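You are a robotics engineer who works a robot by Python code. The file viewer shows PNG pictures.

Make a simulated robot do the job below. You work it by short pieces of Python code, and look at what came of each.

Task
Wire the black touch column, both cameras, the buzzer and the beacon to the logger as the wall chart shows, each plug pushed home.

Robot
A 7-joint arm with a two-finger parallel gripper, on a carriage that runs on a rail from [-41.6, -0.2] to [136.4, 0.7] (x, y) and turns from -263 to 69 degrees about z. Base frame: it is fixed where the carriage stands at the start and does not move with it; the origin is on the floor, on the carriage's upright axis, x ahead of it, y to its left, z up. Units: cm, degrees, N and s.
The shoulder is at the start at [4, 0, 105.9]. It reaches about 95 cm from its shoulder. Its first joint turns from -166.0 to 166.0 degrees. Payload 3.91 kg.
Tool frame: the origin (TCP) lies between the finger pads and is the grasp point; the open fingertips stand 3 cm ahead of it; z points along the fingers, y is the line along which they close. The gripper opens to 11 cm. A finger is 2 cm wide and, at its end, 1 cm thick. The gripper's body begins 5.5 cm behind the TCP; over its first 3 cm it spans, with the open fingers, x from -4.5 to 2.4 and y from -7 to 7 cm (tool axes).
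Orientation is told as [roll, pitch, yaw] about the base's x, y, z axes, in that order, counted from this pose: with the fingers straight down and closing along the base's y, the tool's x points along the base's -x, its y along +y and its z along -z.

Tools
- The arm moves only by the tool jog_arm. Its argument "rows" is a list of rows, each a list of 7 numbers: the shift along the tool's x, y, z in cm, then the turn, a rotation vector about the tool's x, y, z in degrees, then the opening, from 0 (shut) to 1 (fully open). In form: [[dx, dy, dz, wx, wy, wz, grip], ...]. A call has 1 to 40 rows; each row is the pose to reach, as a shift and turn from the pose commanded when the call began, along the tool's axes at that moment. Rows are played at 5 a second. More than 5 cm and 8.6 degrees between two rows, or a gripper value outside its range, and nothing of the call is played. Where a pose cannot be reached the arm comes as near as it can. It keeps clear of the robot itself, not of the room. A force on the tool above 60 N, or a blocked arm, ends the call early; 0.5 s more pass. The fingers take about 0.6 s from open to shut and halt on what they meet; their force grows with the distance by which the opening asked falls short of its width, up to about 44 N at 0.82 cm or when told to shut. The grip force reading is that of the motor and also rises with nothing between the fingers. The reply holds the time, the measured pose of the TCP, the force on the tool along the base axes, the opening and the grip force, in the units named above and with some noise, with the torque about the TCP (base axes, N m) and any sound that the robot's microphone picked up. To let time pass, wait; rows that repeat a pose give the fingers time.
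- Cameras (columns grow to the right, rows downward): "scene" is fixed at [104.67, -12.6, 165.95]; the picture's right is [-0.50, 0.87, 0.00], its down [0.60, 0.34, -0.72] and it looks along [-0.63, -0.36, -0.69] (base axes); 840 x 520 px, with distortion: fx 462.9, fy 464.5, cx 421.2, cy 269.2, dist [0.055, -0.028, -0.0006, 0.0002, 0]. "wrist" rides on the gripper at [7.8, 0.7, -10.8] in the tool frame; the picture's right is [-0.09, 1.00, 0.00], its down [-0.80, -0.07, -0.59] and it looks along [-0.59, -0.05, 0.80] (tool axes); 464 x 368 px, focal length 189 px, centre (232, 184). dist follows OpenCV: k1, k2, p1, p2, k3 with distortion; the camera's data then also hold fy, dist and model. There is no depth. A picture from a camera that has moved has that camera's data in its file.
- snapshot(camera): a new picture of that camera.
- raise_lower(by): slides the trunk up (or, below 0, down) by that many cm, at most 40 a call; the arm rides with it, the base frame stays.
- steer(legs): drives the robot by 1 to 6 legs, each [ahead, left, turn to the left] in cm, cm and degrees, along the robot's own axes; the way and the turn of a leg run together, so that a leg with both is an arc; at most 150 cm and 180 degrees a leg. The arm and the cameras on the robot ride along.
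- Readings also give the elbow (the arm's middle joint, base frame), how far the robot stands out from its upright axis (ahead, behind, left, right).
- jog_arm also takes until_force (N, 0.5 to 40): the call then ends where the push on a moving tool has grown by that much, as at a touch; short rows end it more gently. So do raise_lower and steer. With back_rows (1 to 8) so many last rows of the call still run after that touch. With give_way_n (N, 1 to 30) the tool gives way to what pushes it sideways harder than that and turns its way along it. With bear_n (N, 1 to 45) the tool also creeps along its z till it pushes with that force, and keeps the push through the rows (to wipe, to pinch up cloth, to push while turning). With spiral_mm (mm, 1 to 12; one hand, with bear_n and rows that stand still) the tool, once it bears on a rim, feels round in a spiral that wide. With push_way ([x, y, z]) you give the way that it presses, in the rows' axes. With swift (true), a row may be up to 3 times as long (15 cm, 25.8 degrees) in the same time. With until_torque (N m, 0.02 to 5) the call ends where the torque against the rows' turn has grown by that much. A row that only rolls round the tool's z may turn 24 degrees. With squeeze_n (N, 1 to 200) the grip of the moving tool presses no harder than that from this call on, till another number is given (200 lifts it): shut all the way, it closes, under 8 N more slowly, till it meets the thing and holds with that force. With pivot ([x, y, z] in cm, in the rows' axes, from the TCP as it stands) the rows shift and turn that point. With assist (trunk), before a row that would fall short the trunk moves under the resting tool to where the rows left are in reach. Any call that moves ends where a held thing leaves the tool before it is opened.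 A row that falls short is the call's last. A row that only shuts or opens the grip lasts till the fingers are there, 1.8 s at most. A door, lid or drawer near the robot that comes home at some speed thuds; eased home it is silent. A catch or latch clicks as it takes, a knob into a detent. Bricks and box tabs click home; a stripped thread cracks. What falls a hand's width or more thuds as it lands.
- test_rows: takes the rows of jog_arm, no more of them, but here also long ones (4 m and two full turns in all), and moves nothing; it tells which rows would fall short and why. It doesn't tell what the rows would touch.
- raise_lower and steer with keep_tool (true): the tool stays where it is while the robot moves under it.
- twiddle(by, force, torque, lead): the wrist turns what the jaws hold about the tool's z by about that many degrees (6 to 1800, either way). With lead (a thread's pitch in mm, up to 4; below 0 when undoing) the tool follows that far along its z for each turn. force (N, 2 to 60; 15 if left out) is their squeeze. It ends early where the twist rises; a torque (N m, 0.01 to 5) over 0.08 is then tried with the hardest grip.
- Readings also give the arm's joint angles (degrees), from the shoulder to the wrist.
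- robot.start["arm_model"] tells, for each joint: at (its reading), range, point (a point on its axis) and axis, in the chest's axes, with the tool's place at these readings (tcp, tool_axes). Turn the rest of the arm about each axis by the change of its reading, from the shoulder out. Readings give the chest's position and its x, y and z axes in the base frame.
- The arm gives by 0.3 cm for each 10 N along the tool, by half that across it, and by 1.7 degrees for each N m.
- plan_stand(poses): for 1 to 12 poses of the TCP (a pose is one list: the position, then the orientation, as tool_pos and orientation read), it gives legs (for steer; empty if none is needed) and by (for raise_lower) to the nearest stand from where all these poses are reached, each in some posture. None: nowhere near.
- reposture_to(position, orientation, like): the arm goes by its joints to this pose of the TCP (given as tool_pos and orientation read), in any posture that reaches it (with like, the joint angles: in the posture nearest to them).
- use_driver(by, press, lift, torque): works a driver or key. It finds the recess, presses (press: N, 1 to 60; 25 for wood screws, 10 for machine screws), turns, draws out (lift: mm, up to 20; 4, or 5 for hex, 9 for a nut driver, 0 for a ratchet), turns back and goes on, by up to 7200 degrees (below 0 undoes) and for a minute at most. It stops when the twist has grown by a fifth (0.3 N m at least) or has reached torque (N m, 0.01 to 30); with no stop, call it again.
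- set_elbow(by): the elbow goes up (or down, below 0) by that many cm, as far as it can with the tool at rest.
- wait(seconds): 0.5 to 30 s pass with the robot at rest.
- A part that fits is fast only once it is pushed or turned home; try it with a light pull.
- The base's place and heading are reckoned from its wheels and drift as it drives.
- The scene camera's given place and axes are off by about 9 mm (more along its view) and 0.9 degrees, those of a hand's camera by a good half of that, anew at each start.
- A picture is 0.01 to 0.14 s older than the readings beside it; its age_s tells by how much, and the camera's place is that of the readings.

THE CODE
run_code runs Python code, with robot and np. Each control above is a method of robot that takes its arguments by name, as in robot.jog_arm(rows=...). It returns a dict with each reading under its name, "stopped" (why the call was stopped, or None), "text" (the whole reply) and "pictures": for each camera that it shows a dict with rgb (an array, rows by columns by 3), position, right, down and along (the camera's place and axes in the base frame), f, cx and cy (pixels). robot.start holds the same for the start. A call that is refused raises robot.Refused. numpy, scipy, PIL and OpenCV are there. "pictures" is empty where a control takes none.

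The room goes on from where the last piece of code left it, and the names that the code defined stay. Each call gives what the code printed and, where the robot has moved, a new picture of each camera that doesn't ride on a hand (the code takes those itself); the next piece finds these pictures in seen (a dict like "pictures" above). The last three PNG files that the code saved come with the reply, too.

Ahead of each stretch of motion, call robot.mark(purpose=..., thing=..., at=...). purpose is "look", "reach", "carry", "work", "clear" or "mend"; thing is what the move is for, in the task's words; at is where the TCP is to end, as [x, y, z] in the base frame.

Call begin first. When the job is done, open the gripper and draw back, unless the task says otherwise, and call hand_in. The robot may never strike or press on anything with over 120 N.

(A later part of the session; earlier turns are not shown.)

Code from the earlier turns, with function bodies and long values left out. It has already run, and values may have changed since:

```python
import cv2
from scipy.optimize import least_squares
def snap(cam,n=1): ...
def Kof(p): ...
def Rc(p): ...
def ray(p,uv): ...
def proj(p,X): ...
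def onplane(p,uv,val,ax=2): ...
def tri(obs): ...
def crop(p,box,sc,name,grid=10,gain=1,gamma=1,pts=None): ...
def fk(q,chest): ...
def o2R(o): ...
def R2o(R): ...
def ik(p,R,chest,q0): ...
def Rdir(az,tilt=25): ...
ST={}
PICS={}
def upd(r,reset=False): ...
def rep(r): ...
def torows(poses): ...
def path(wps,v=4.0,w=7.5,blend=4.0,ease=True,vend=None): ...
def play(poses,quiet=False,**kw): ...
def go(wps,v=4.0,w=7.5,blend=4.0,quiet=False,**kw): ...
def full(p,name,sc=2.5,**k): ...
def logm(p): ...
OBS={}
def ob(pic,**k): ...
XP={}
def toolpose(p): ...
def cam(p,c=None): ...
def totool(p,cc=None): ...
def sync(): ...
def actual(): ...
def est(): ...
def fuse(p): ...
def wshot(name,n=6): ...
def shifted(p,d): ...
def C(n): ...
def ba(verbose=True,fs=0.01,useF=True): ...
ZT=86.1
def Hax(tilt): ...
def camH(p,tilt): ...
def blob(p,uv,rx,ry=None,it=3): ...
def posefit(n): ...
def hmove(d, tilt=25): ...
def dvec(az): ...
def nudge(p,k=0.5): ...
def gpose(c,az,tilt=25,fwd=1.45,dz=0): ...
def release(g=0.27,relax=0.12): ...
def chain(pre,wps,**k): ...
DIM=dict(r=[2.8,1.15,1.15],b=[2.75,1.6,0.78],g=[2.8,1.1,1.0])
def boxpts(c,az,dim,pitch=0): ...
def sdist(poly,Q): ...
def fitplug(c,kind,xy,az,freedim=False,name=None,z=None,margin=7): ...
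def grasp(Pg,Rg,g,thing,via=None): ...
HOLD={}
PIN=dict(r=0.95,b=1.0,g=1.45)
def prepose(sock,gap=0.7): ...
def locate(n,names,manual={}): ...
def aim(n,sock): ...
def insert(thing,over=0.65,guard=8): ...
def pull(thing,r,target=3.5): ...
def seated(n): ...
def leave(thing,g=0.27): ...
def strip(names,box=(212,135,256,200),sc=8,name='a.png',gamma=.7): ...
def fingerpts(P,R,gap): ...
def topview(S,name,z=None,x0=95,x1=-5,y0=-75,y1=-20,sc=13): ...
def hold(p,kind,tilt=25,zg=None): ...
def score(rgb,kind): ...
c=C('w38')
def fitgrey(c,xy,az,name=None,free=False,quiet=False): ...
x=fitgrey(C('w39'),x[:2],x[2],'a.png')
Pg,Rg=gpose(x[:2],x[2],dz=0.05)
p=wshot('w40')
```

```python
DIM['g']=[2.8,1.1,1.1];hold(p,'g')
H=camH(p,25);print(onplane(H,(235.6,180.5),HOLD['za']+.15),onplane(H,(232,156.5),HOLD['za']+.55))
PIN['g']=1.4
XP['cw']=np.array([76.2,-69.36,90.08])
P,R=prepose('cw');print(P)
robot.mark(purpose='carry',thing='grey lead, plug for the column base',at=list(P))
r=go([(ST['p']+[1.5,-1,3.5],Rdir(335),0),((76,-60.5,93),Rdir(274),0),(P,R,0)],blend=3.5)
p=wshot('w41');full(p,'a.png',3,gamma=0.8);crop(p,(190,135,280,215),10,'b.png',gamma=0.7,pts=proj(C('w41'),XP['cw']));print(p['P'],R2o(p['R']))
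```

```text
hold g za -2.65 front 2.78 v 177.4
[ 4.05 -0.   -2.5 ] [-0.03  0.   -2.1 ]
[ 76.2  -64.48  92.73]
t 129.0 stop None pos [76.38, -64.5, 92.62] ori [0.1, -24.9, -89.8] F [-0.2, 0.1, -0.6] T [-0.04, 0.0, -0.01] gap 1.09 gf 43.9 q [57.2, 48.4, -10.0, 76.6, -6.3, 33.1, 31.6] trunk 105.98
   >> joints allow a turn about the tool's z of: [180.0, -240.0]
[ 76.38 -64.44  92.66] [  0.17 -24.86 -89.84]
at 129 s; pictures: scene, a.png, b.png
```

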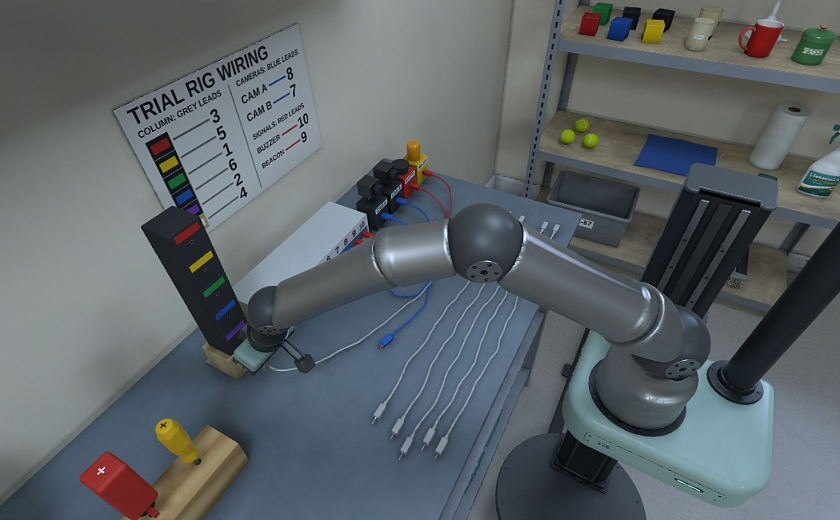

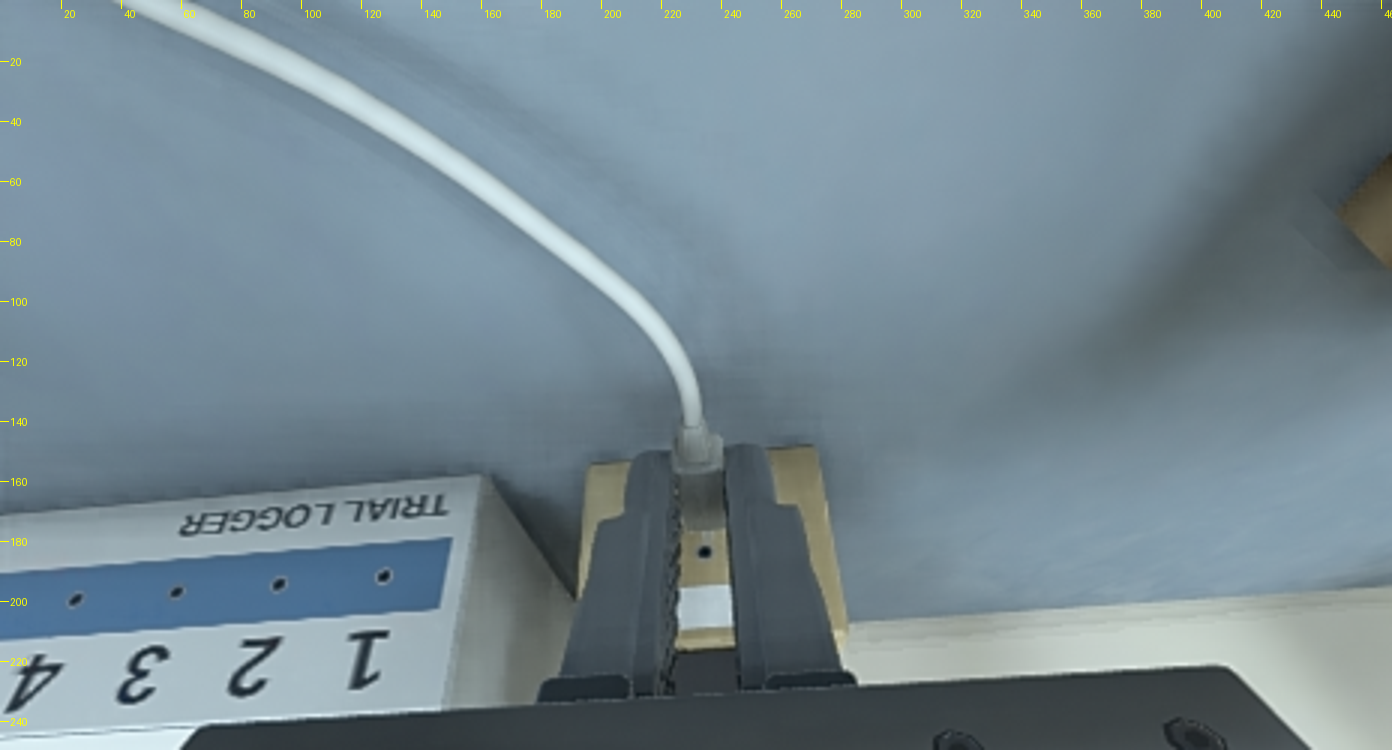

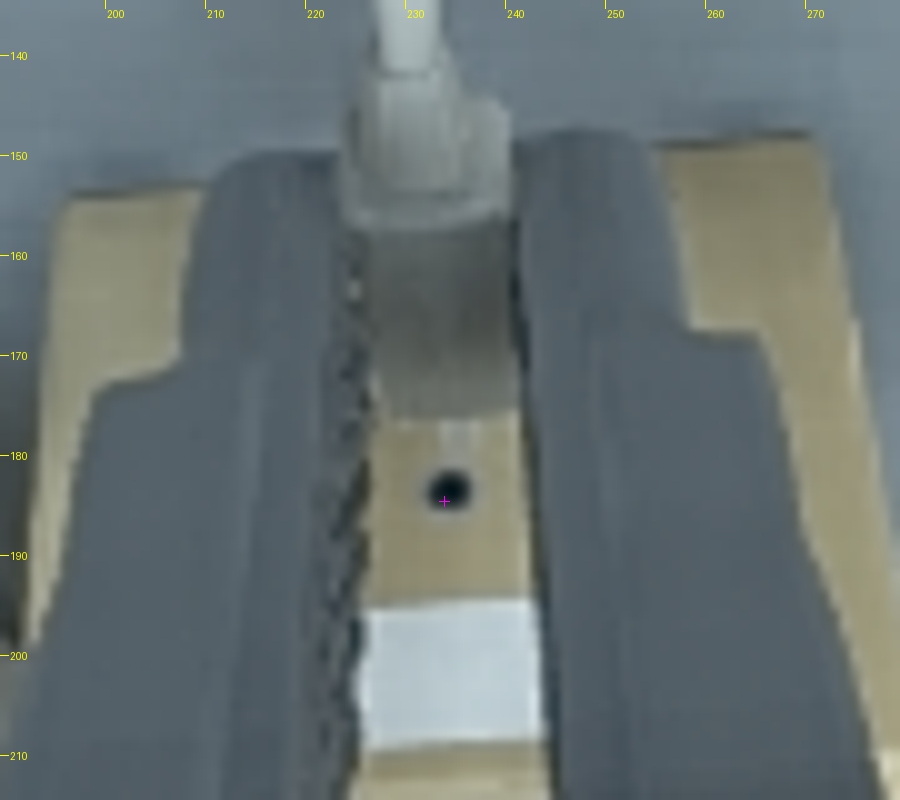

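```python
locate('w41',['l1','l2','l3','l4']);ob('w41',cw=blob(p,(234.5,183.6),4))
ba(['l1','l2','l3','l4','cw'])
c=C('w41');print(OBS[('w41','cw')],[onplane(c,uv,ZT) for uv in [(200,153.6),(266,148.5),(150,158.6),(100,162.6)]])
aim('w41','cw')
```

```text
locate [-0.05 -0.03  0.06 -0.01  0.01  0.01] {'l1': (array([127.5, 191.7]), array([-0.1,  0.1])), 'l2': (array([ 92.5, 194.3]), array([ 0.1, -0. ])), 'l3': (array([ 58.4, 197. ]), array([-0.4,  0.1])), 'l4': (array([ 24.7, 199.4]), array([ 0.3, -0.1]))}
{'dt': array([-0.07, -0.22,  1.57]), 'dr': array([-0.24, -0.26,  0.15]), 'st': array([ 0.21,  0.55, -2.27]), 'sr': array([-0.88, -0.06,  1.47])} k% [-0.18 -0.1  -0.2  -0.  ] fing [0.93 2.84 0.04] 
sd [0.03 0.07 0.07 0.1  0.08 0.06] rms 0.1604106719470699 cost 52.08850746602526 cam in tool [ 7.05  0.57 -9.4 ]
big [(('s0', 'camB'), array([ 0.5, -0.7]))] fres 0.8628509656950883
{'w30': array([-0.05, -0.04, -0.02,  0.  ,  0.01, -0.  ]), 'w32': array([-0.01,  0.01,  0.05, -0.  , -0.02,  0.  ]), 'w34': array([-0.01, -0.01, -0.01,  0.  , -0.  , -0.01]), 'w36': array([ 0.03,  0.02, -0.02,  0.  , -0.01, -0.  ]), 'w38': array([-0.02, -0.01,  0.02, -0.01,  0.01,  0.  ]), 'w4': array([-0.04, -0.08, -0.  , -0.  , -0.02, -0.01]), 'w41': array([-0.01, -0.01,  0.05, -0.01,  0.01,  0.  ]), 'w6': array([ 0.02,  0.06,  0.07, -0.02, -0.02, -0.04])}
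cw [ 76.25 -69.29  90.08] [0.07 0.08 0.1 ]
l1 [ 66.01 -69.42  90.04] [0.06 0.06 0.09]
l2 [ 62.51 -69.44  90.03] [0.06 0.06 0.09]
l3 [ 59.01 -69.46  90.05] [0.06 0.06 0.09]
l4 [ 55.5  -69.45  90.05] [0.05 0.06 0.09]
[234.45 183.6 ] [array([ 72.82, -69.55,  86.1 ]), array([ 79.65, -69.6 ,  86.1 ]), array([ 67.4, -69.7,  86.1]), array([ 61.87, -69.68,  86.1 ])]
socket in plug axes [ 4.84 -0.15 -2.63] left -0.15 up 0.02 travel 2.06
at 129 s; pictures: none, as the robot has not moved
```

```python
HOLD.update(lat=-0.01,za=-2.67,front=2.75);aim('w41','cw')
r=insert('grey lead, plug into the column base',guard=10)
if 'snap' in r['text']: r=pull('grey lead at the column base',r,4.5)
p=seated('w42');print(p['P']-PICS['w41']['P'])
S1=snap('scene',6);topview(S1,'a.png')
```

```text
socket in plug axes [ 4.84 -0.15 -2.63] left -0.14 up 0.04 travel 2.09
t 133.3 stop None pos [76.28, -66.88, 92.65] ori [-0.1, -24.5, -89.8] F [-1.1, 12.3, -1.5] T [0.31, -0.04, 0.0] gap 1.09 gf 43.8 q [59.1, 51.8, -9.3, 69.9, -5.6, 36.8, 29.9] trunk 105.92
   >> joints allow a turn about the tool's z of: [170.0, -230.0]
   >> heard: snap
t 134.4 stop None pos [76.27, -66.84, 92.61] ori [0.0, -25.2, -89.9] F [1.9, -1.4, -3.4] T [0.06, -0.01, 0.07] gap 1.09 gf 43.9 q [58.8, 51.2, -9.6, 71.1, -5.7, 35.3, 30.2] trunk 105.95
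   >> mean force: [1.88, -1.95, -3.14]
   >> joints allow a turn about the tool's z of: [170.0, -230.0]
[-0.12 -2.33  0.01]
at 134 s; pictures: scene, b.png, a.png
```

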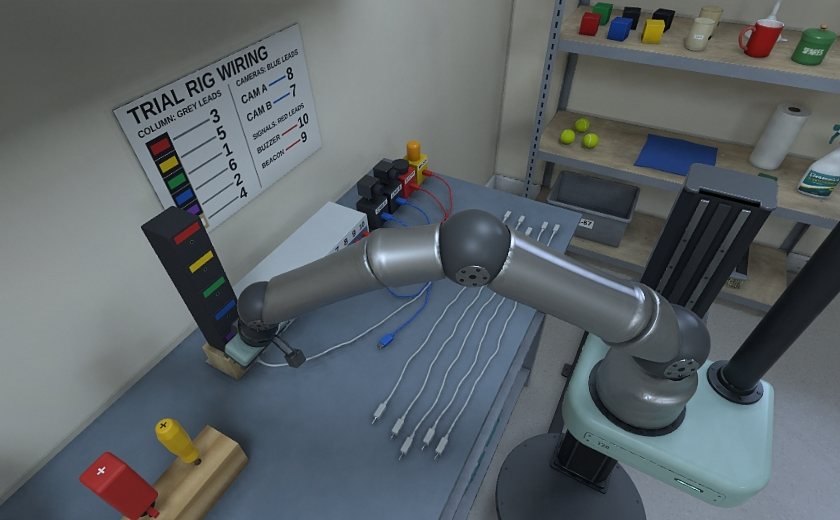

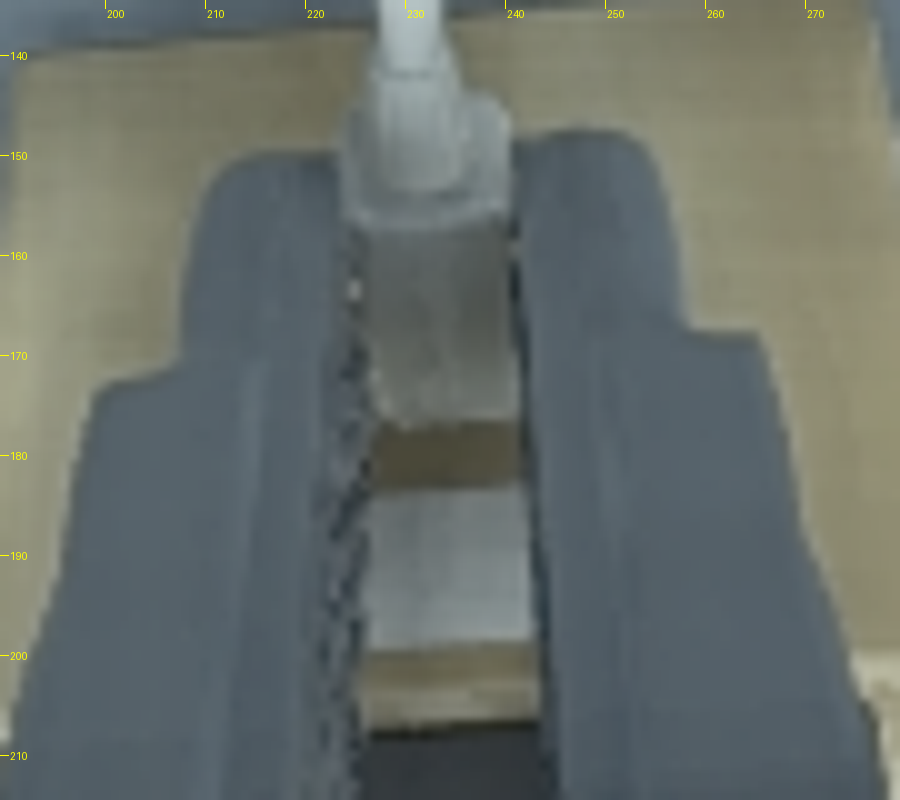

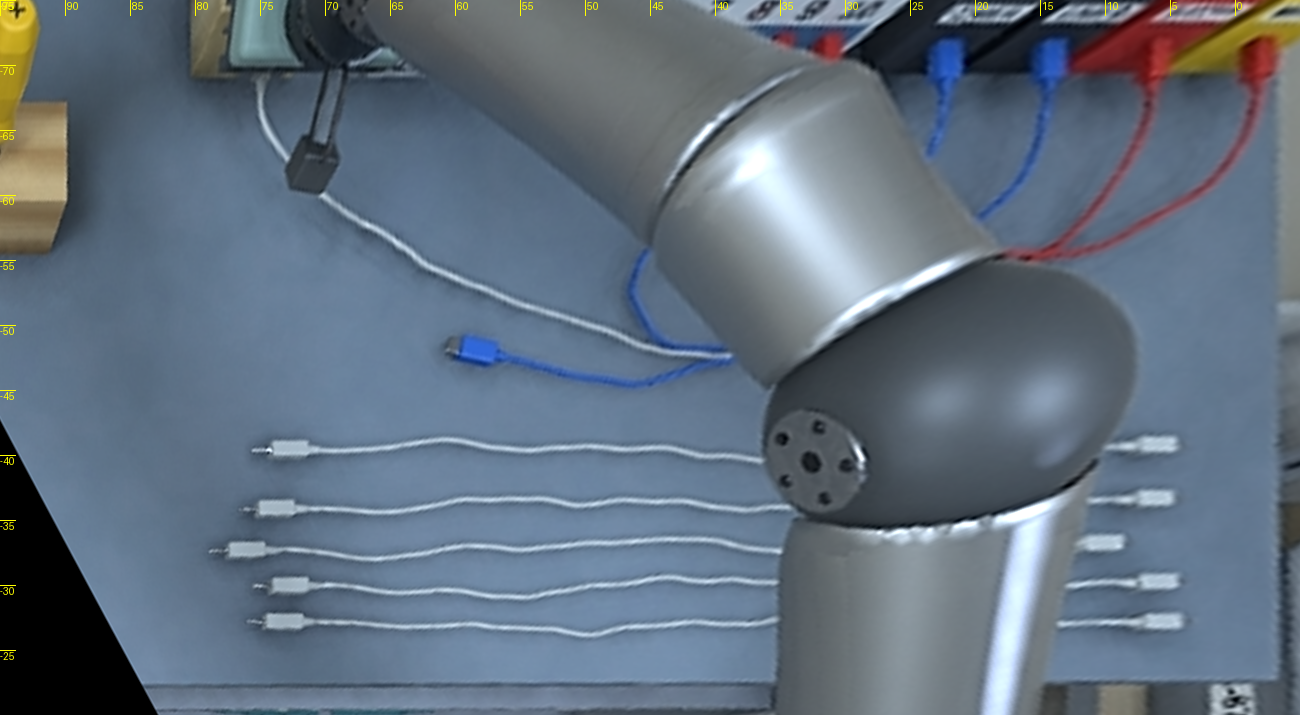

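```python
w=leave('grey lead at the column base',0.25)
Pg,Rg=gpose((58.3,-48.0),352,dz=0.03)
robot.mark(purpose='reach',thing='CAM B lead, plug for logger 7',at=list(Pg+[-0.3,0,2.5]))
r=go([(w[0]+[0,1,0.5],w[1],w[2]),((60,-51,96.5),Rdir(335),0.3),(Pg+[-0.3,0,2.5],Rg,0.3)],blend=5)
p=wshot('w43');nudge(p,.7)
c=C('w43');full(p,'a.png',3,gamma=.8)
x=fitplug(c,'b',(58.3,-48.0),352,name='b.png')
```

```text
t 138.4 stop None pos [56.49, -47.86, 91.74] ori [0.1, -25.1, -7.8] F [1.8, -0.1, -0.6] T [-0.01, -0.01, 0.01] gap 3.26 gf 0.1 q [127.4, 39.8, 47.5, 113.2, -6.2, 33.4, -76.0] trunk 105.94
   >> joints allow a turn about the tool's z of: [300.0, -50.0]
cmd offset [-0.03 -0.04 -0.01] [ 0.08 -0.09  0.19]
plug fit [ 58.27 -48.12 347.57   2.75   1.6    0.78] rms 0.228
at 138 s; pictures: scene, a.png, b.png
```

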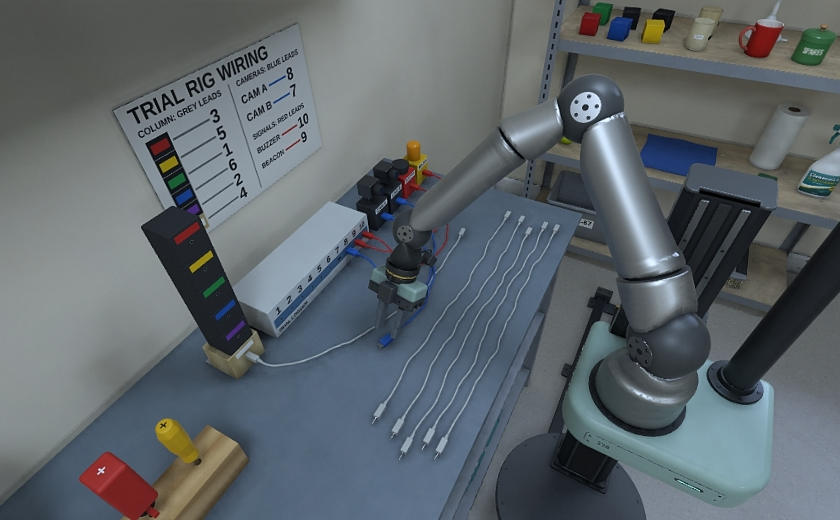

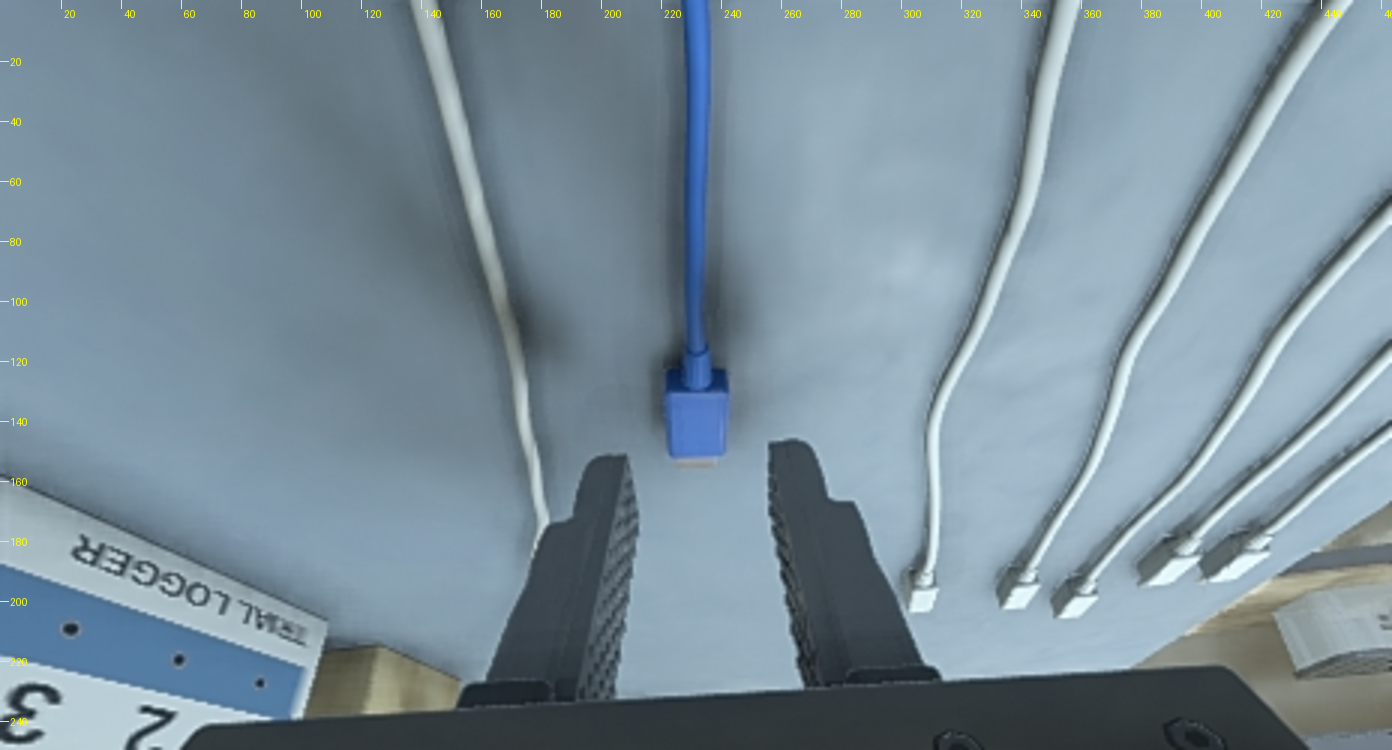

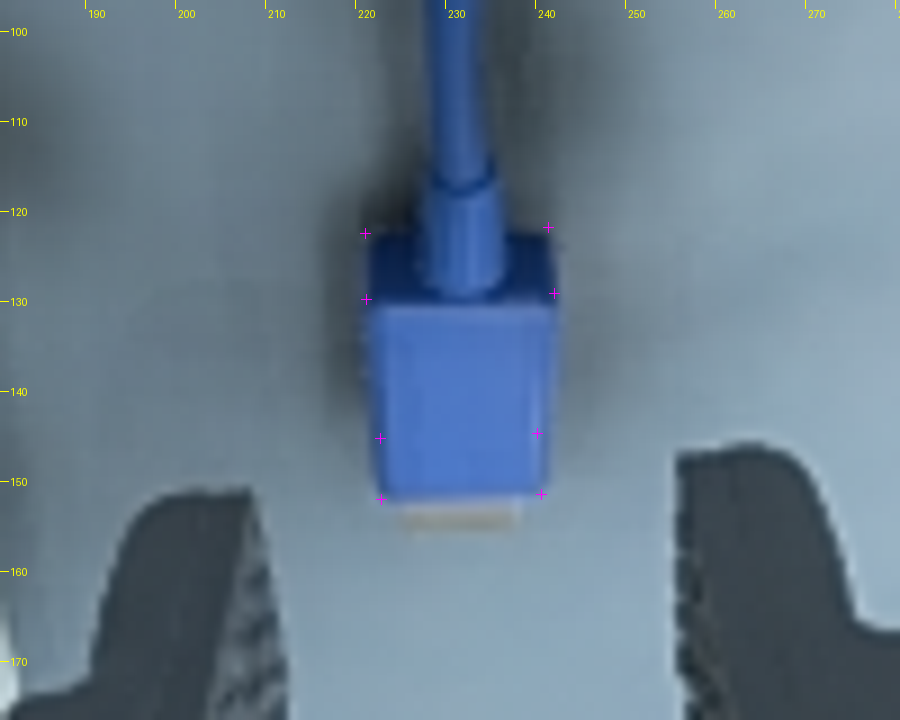

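```python
Pg,Rg=gpose((58.3,-48.12),347.6,dz=0.03)
r=grasp(Pg,Rg,0.3,'CAM B lead, plug for logger 7')
p=wshot('w44');hold(p,'b');print(p['P'],R2o(p['R']))
assert 1.5<r['finger_gap']<1.65 and not r['stopped']
P,R=prepose('l7');print(P)
robot.mark(purpose='carry',thing='CAM B lead, plug for logger 7',at=list(P))
r=go([(ST['p']+[-1.5,-1.5,5.5],Rdir(338),0),((46.3,-60.5,95.3),Rdir(278),0),(P+[0,1.0,0.8],R,0),(P,R,0)],blend=4)
p=wshot('w45');full(p,'a.png',3,gamma=0.8);crop(p,(190,135,280,215),10,'b.png',gamma=0.7,pts=proj(C('w45'),XP['l7']));print(p['P'],R2o(p['R']))
strip(['w35','w36','w44','w45'],name='c.png')
```

```text
t 140.6 stop None pos [56.97, -47.87, 89.17] ori [0.1, -25.0, -12.7] F [-0.2, -0.7, 1.3] T [0.0, -0.02, -0.01] gap 1.57 gf 43.6 q [124.9, 41.2, 44.2, 115.0, -6.1, 27.4, -72.5] trunk 105.94
   >> mean force: [-0.24, -0.25, -0.2]
   >> joints allow a turn about the tool's z of: [300.0, -70.0]
hold b za -2.76 front 3.09 v 176.5
[ 56.9  -47.78  89.23] [  0.15 -25.03 -12.71]
[ 45.   -64.7   92.82]
t 143.9 stop None pos [44.85, -64.71, 92.69] ori [0.0, -25.1, -90.2] F [-0.4, -0.6, -1.2] T [0.03, 0.0, 0.01] gap 1.57 gf 44.1 q [94.5, 39.8, 1.7, 92.4, 1.4, 22.8, -4.8] trunk 105.9
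   >> joints allow a turn about the tool's z of: [220.0, -210.0]
[ 44.88 -64.71  92.78] [  0.04 -25.07 -90.2 ]
at 144 s; pictures: scene, a.png, b.png, c.png
```

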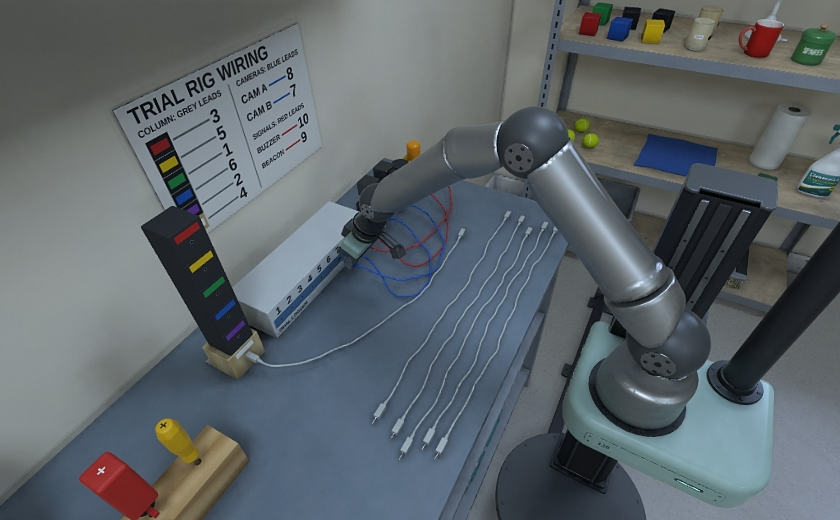

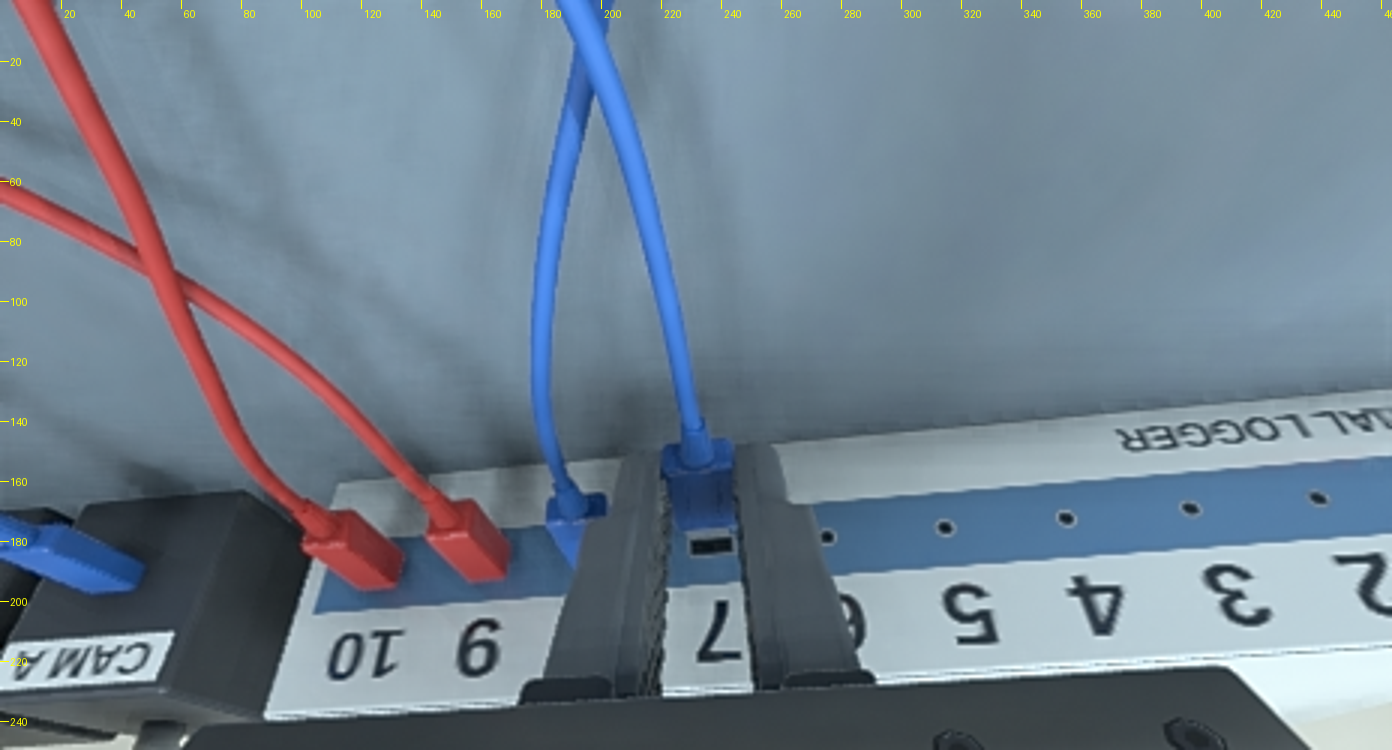

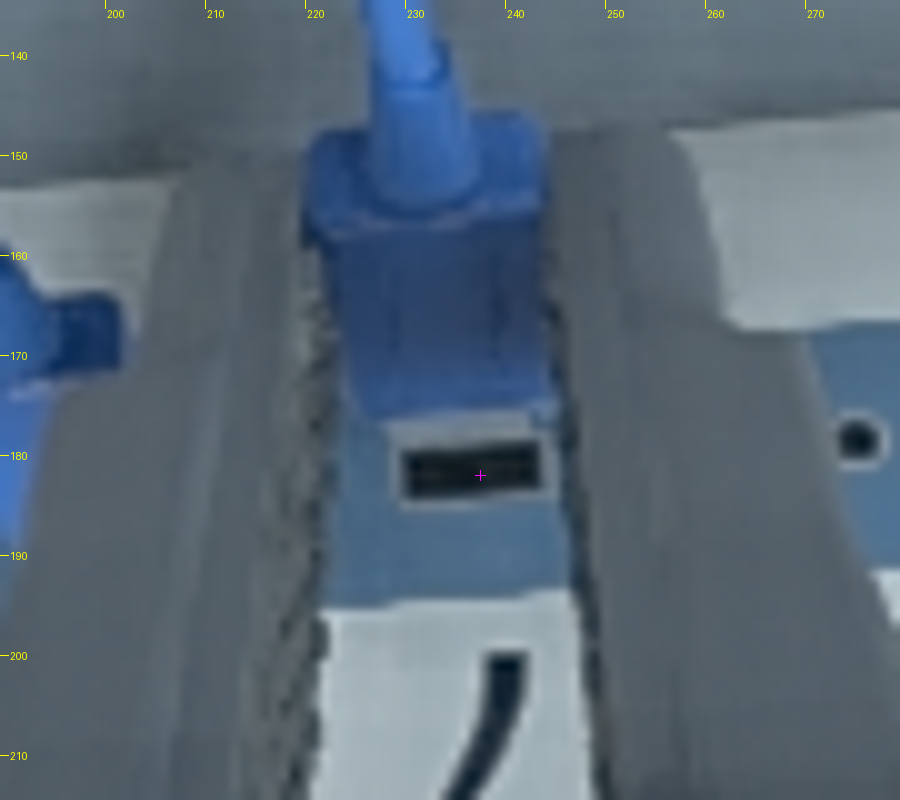

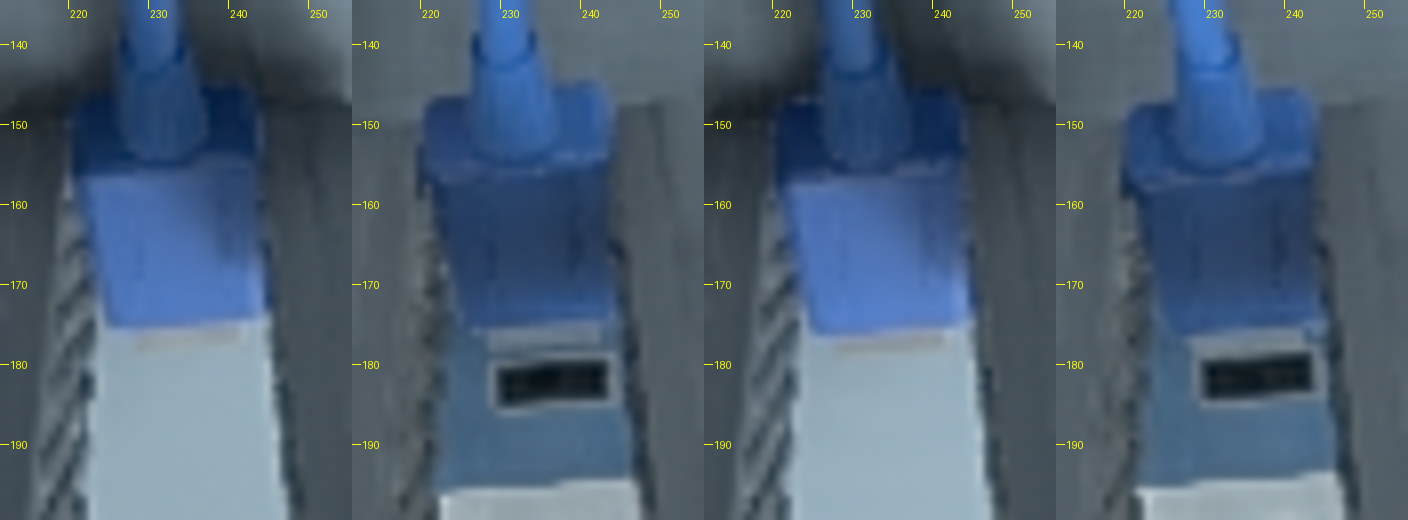

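```python
HOLD.update(za=-2.72,front=2.96,lat=0.0)
locate('w45',['l5','l4','l3','l2'],dict(l7=(236.6,181.5)));aim('w45','l7')
r=insert('CAM B lead, plug into logger 7',guard=11)
if 'snap' in r['text']: r=pull('CAM B lead at logger 7',r,5)
p=seated('w46');print(p['P']-PICS['w45']['P'])
S1=snap('scene',8);topview(S1,'a.png')
```

```text
locate [ 0.08 -0.    0.07 -0.01 -0.02  0.  ] {'l5': (array([314.5, 175.5]), array([ 0., -0.])), 'l4': (array([354.9, 172.3]), array([0., 0.])), 'l3': (array([396.3, 169. ]), array([0.1, 0.2])), 'l2': (array([438.9, 165.7]), array([-0.1, -0. ])), 'l7': (array([236.6, 181.5]), array([ 0., -0.]))}
socket in plug axes [ 4.78  0.06 -2.8 ] left 0.06 up -0.08 travel 1.82
t 147.7 stop None pos [44.97, -66.84, 92.6] ori [0.2, -24.5, -90.2] F [0.4, 11.0, -0.4] T [0.22, 0.01, 0.04] gap 1.57 gf 44.5 q [94.0, 42.7, 1.3, 86.8, 1.4, 26.1, -4.6] trunk 105.9
   >> joints allow a turn about the tool's z of: [220.0, -210.0]
   >> heard: snap
t 148.8 stop None pos [44.95, -66.8, 92.56] ori [0.0, -25.2, -89.7] F [-0.8, -5.5, -3.6] T [-0.02, 0.02, 0.02] gap 1.57 gf 43.9 q [94.3, 42.2, 1.7, 87.9, 1.4, 24.7, -5.1] trunk 105.89
   >> mean force: [-0.88, -4.79, -3.54]
   >> joints allow a turn about the tool's z of: [220.0, -210.0]
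[ 0.12 -2.07 -0.11]
at 149 s; pictures: scene, b.png, a.png
```

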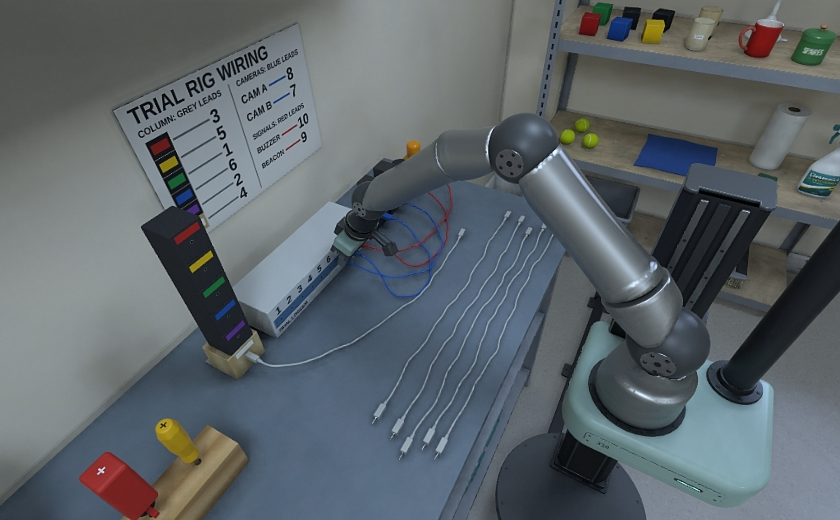

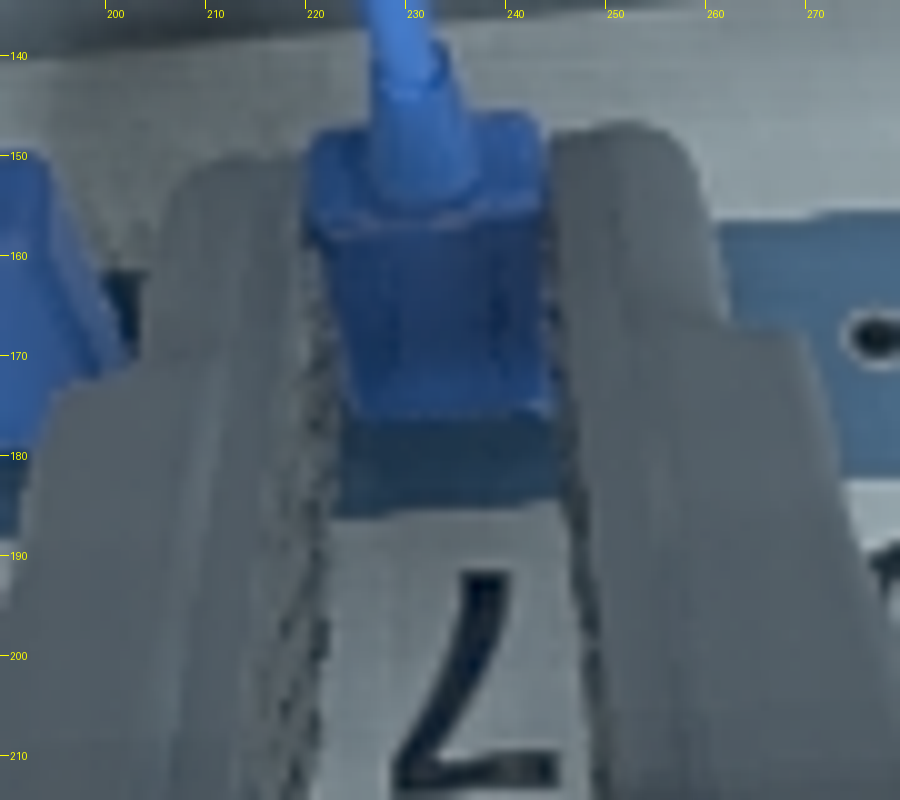

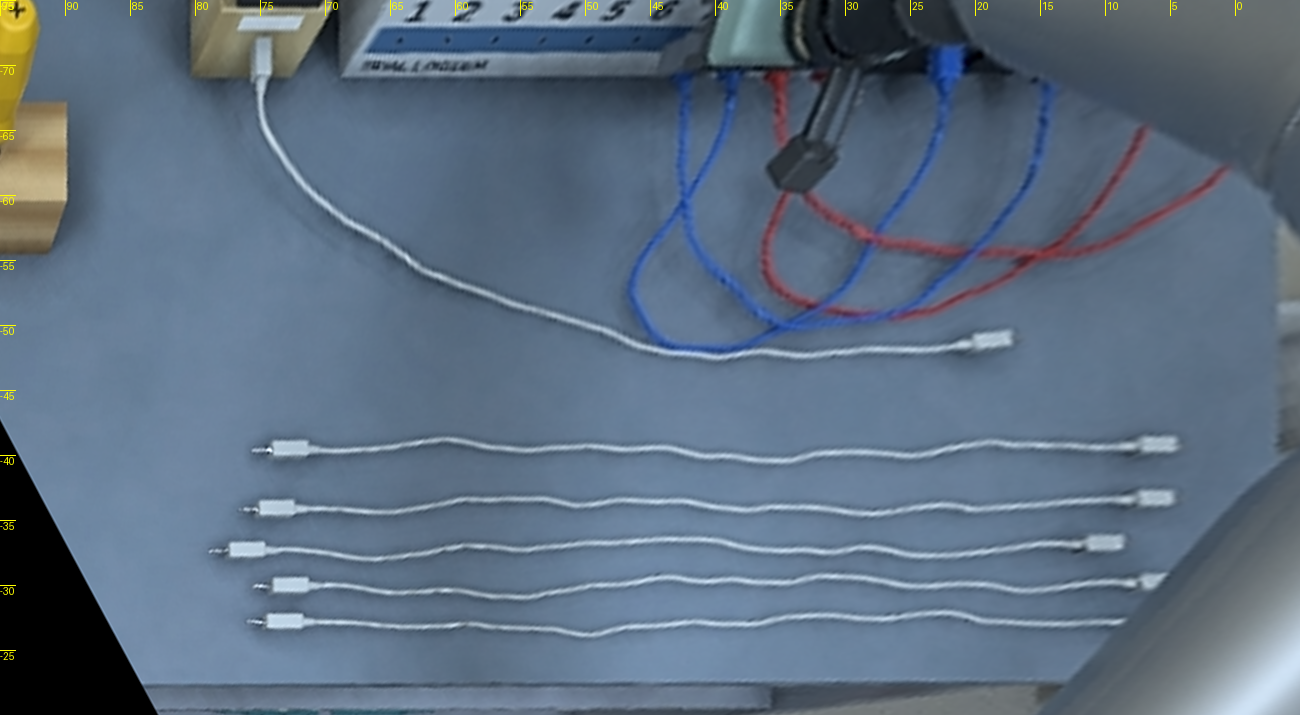

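```python
def calib(n,names,sock):
    locate(n,names);P,R=posefit(n);s=Hax(25).T@R.T@(XP[sock]-P);print(n,sock,'socket in plug axes when seated',s)
    for k in names: OBS.pop((n,k),None)
calib('w46',['l5','l4','l3'],'l7');calib('w37',['l6','l5','l4'],'l8');calib('w33',['l8','l7','l6'],'l10');calib('w42',['l1','l2','l3'],'cw')
w=leave('CAM B lead at logger 7',0.23)
Pg,Rg=gpose((18.7,-48.8),185,dz=0.05)
robot.mark(purpose='reach',thing='base lead, plug for logger 4',at=list(Pg+[0.3,0,2.5]))
r=go([(w[0]+[0,1,1.5],w[1],w[2]),((26,-52,98),Rdir(205),0.27),(Pg+[0.3,0,2.5],Rg,0.27)],blend=5)
p=wshot('w47');nudge(p,.7)
c=C('w47');full(p,'a.png',3,gamma=.8)
x=fitgrey(c,(18.7,-48.8),185,'b.png')
```

```text
locate [ 0.03  0.04  0.02  0.   -0.01  0.01] {'l5': (array([321.3, 164.8]), array([-0., -0.])), 'l4': (array([366.5, 161.4]), array([-0. , -0.1])), 'l3': (array([412.7, 157.7]), array([0.1, 0.2]))}
w46 l7 socket in plug axes when seated [ 2.75 -0.04 -2.64]
locate [ 0.06  0.03  0.01  0.   -0.01  0.01] {'l6': (array([321.7, 164.3]), array([ 0. , -0.1])), 'l5': (array([366.8, 160.7]), array([0.1, 0.1])), 'l4': (array([413.4, 157.2]), array([-0.,  0.]))}
w37 l8 socket in plug axes when seated [ 2.81  0.02 -2.71]
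locate [-0.01 -0.    0.05 -0.   -0.01  0.01] {'l8': (array([322.1, 166.6]), array([-0.1,  0.1])), 'l7': (array([367.6, 162.9]), array([0., 0.])), 'l6': (array([414.5, 159.2]), array([ 0.1, -0. ]))}
w33 l10 socket in plug axes when seated [ 2.87  0.01 -2.48]
locate [-0.05  0.06 -0.02  0.    0.   -0.01] {'l1': (array([114.4, 180.7]), array([-0., -0.])), 'l2': (array([ 75.4, 183.7]), array([-0.1, -0.1])), 'l3': (array([ 37.4, 186.8]), array([0. , 0.1]))}
w42 cw socket in plug axes when seated [ 2.58  0.03 -2.58]
t 153.1 stop None pos [20.45, -48.62, 91.59] ori [0.3, -24.9, -174.9] F [-0.2, -0.4, 0.4] T [-0.01, 0.02, 0.01] gap 2.96 gf 0.1 q [82.2, 42.5, -40.1, 103.0, 7.4, 30.0, 57.2] trunk 105.98
   >> joints allow a turn about the tool's z of: [160.0, -280.0]
cmd offset [-0.04  0.04 -0.25] [-0.23 -0.09  0.19]
grey fit [ 19.01 -48.74 186.48] rms 0.148
at 153 s; pictures: scene, a.png, b.png
```

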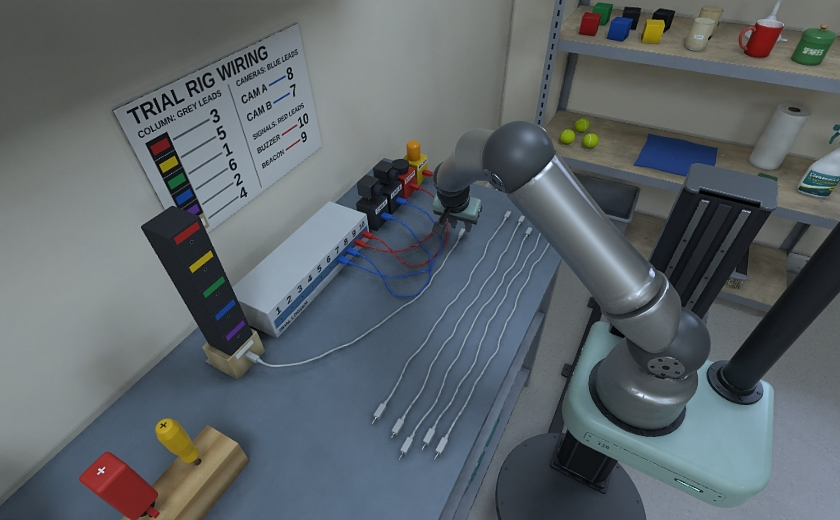

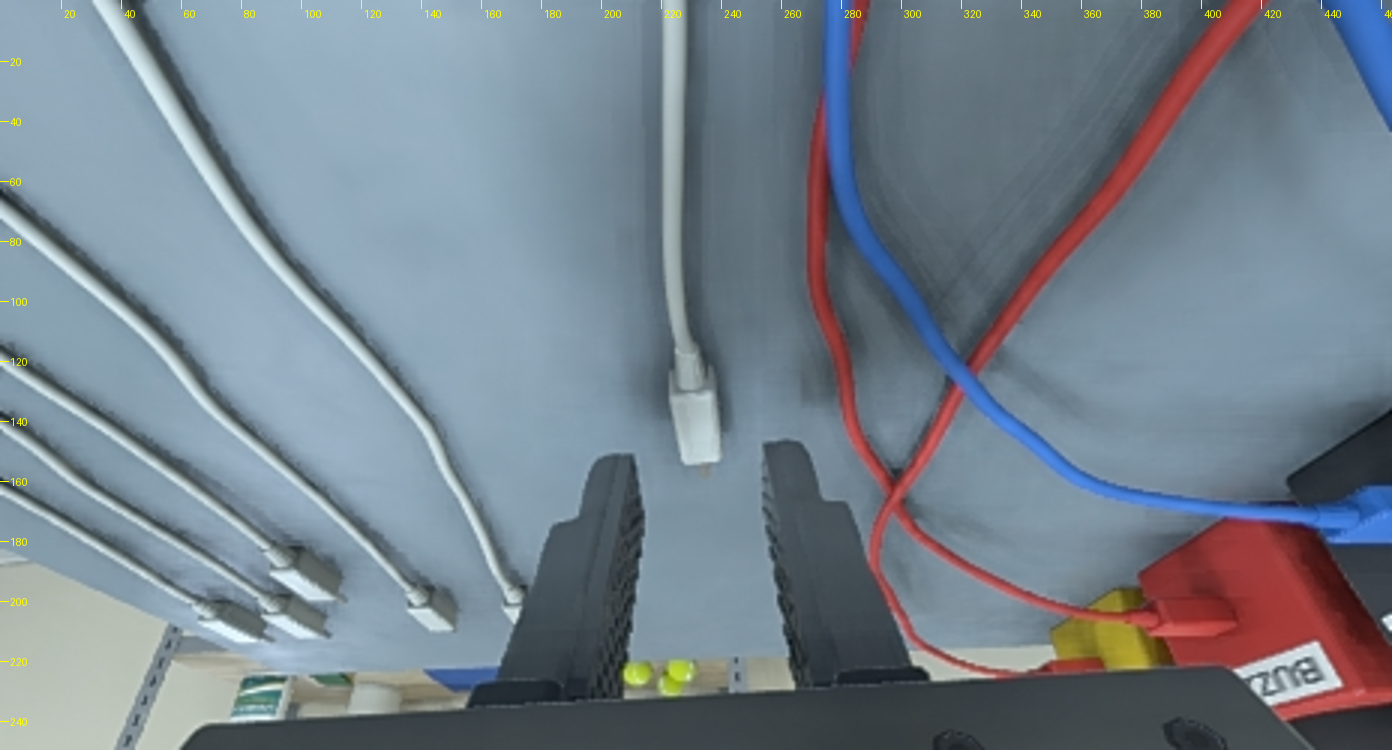

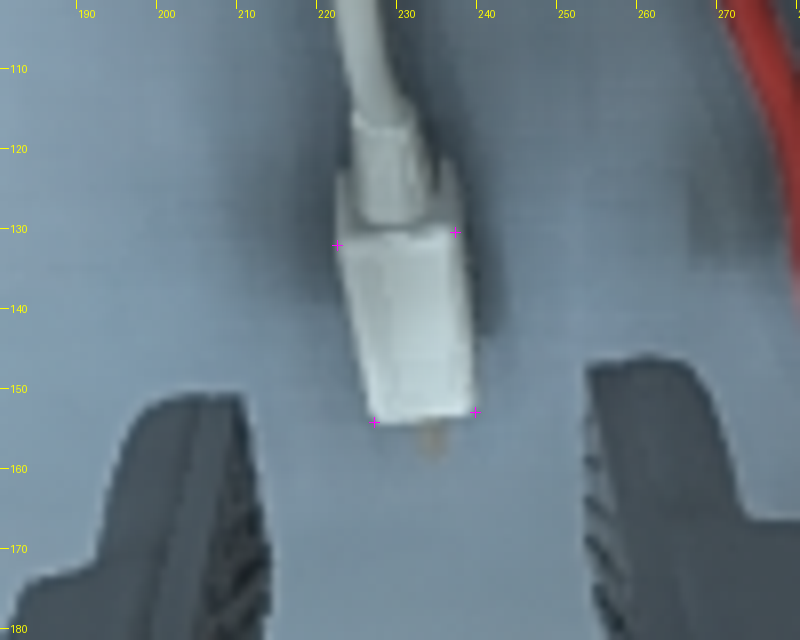

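```python
def holdg(p):
    hold(p,'g',zg=(p['P'][2]+ST['p'][2]-.06)/2-0.07)
def togrey(n,sock,wps,thing):
    P,R=prepose(sock);print(P)
    robot.mark(purpose='carry',thing=thing,at=list(P))
    r=go(wps(P,R)+[(P,R,0)],blend=4)
    p=wshot(n);c=C(n);crop(c,(0,0,464,250),3,'a.png',grid=20,gamma=.8);crop(p,(190,135,280,215),10,'b.png',gamma=0.7,pts=proj(c,XP[sock]));print(p['P'],R2o(p['R']))
    return p
Pg,Rg=gpose(x[:2],x[2],dz=0.05)
r=grasp(Pg,Rg,0.27,'base lead, plug for logger 4')
p=wshot('w48');holdg(p);print(p['P'],R2o(p['R']))
assert 1.03<r['finger_gap']<1.16 and not r['stopped']
S=ST['p'].copy()
p=togrey('w49','l4',lambda P,R:[(S+[1.5,-0.5,8],Rdir(192),0),((40,-54,100),Rdir(235),0),((54.5,-59.5,96),Rdir(268),0),(P+[0,1.0,0.6],R,0)],'base lead, plug for logger 4')
strip(['w40','w41','w48','w49'],name='c.png')
```

```text
t 155.1 stop None pos [20.49, -48.58, 89.33] ori [0.2, -25.0, -173.9] F [0.1, -1.4, 0.4] T [-0.03, -0.01, 0.0] gap 1.08 gf 44.2 q [83.1, 44.3, -38.6, 103.9, 8.2, 26.9, 56.5] trunk 105.98
   >> mean force: [0.0, 0.15, -0.1]
   >> joints allow a turn about the tool's z of: [160.0, -280.0]
hold g za -2.65 front 2.81 v 177.6
[ 20.48 -48.51  89.44] [   0.19  -24.97 -173.95]
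[ 55.5  -64.55  92.7 ]
t 159.0 stop None pos [55.4, -64.65, 92.8] ori [0.1, -24.9, -90.0] F [0.3, -0.3, -0.6] T [0.0, -0.01, 0.01] gap 1.08 gf 44.1 q [79.4, 40.1, -4.8, 92.0, 0.2, 23.3, 7.1] trunk 106.01
   >> joints allow a turn about the tool's z of: [210.0, -230.0]
[ 55.38 -64.63  92.83] [  0.1  -24.86 -90.03]
at 159 s; pictures: scene, a.png, b.png, c.png
```

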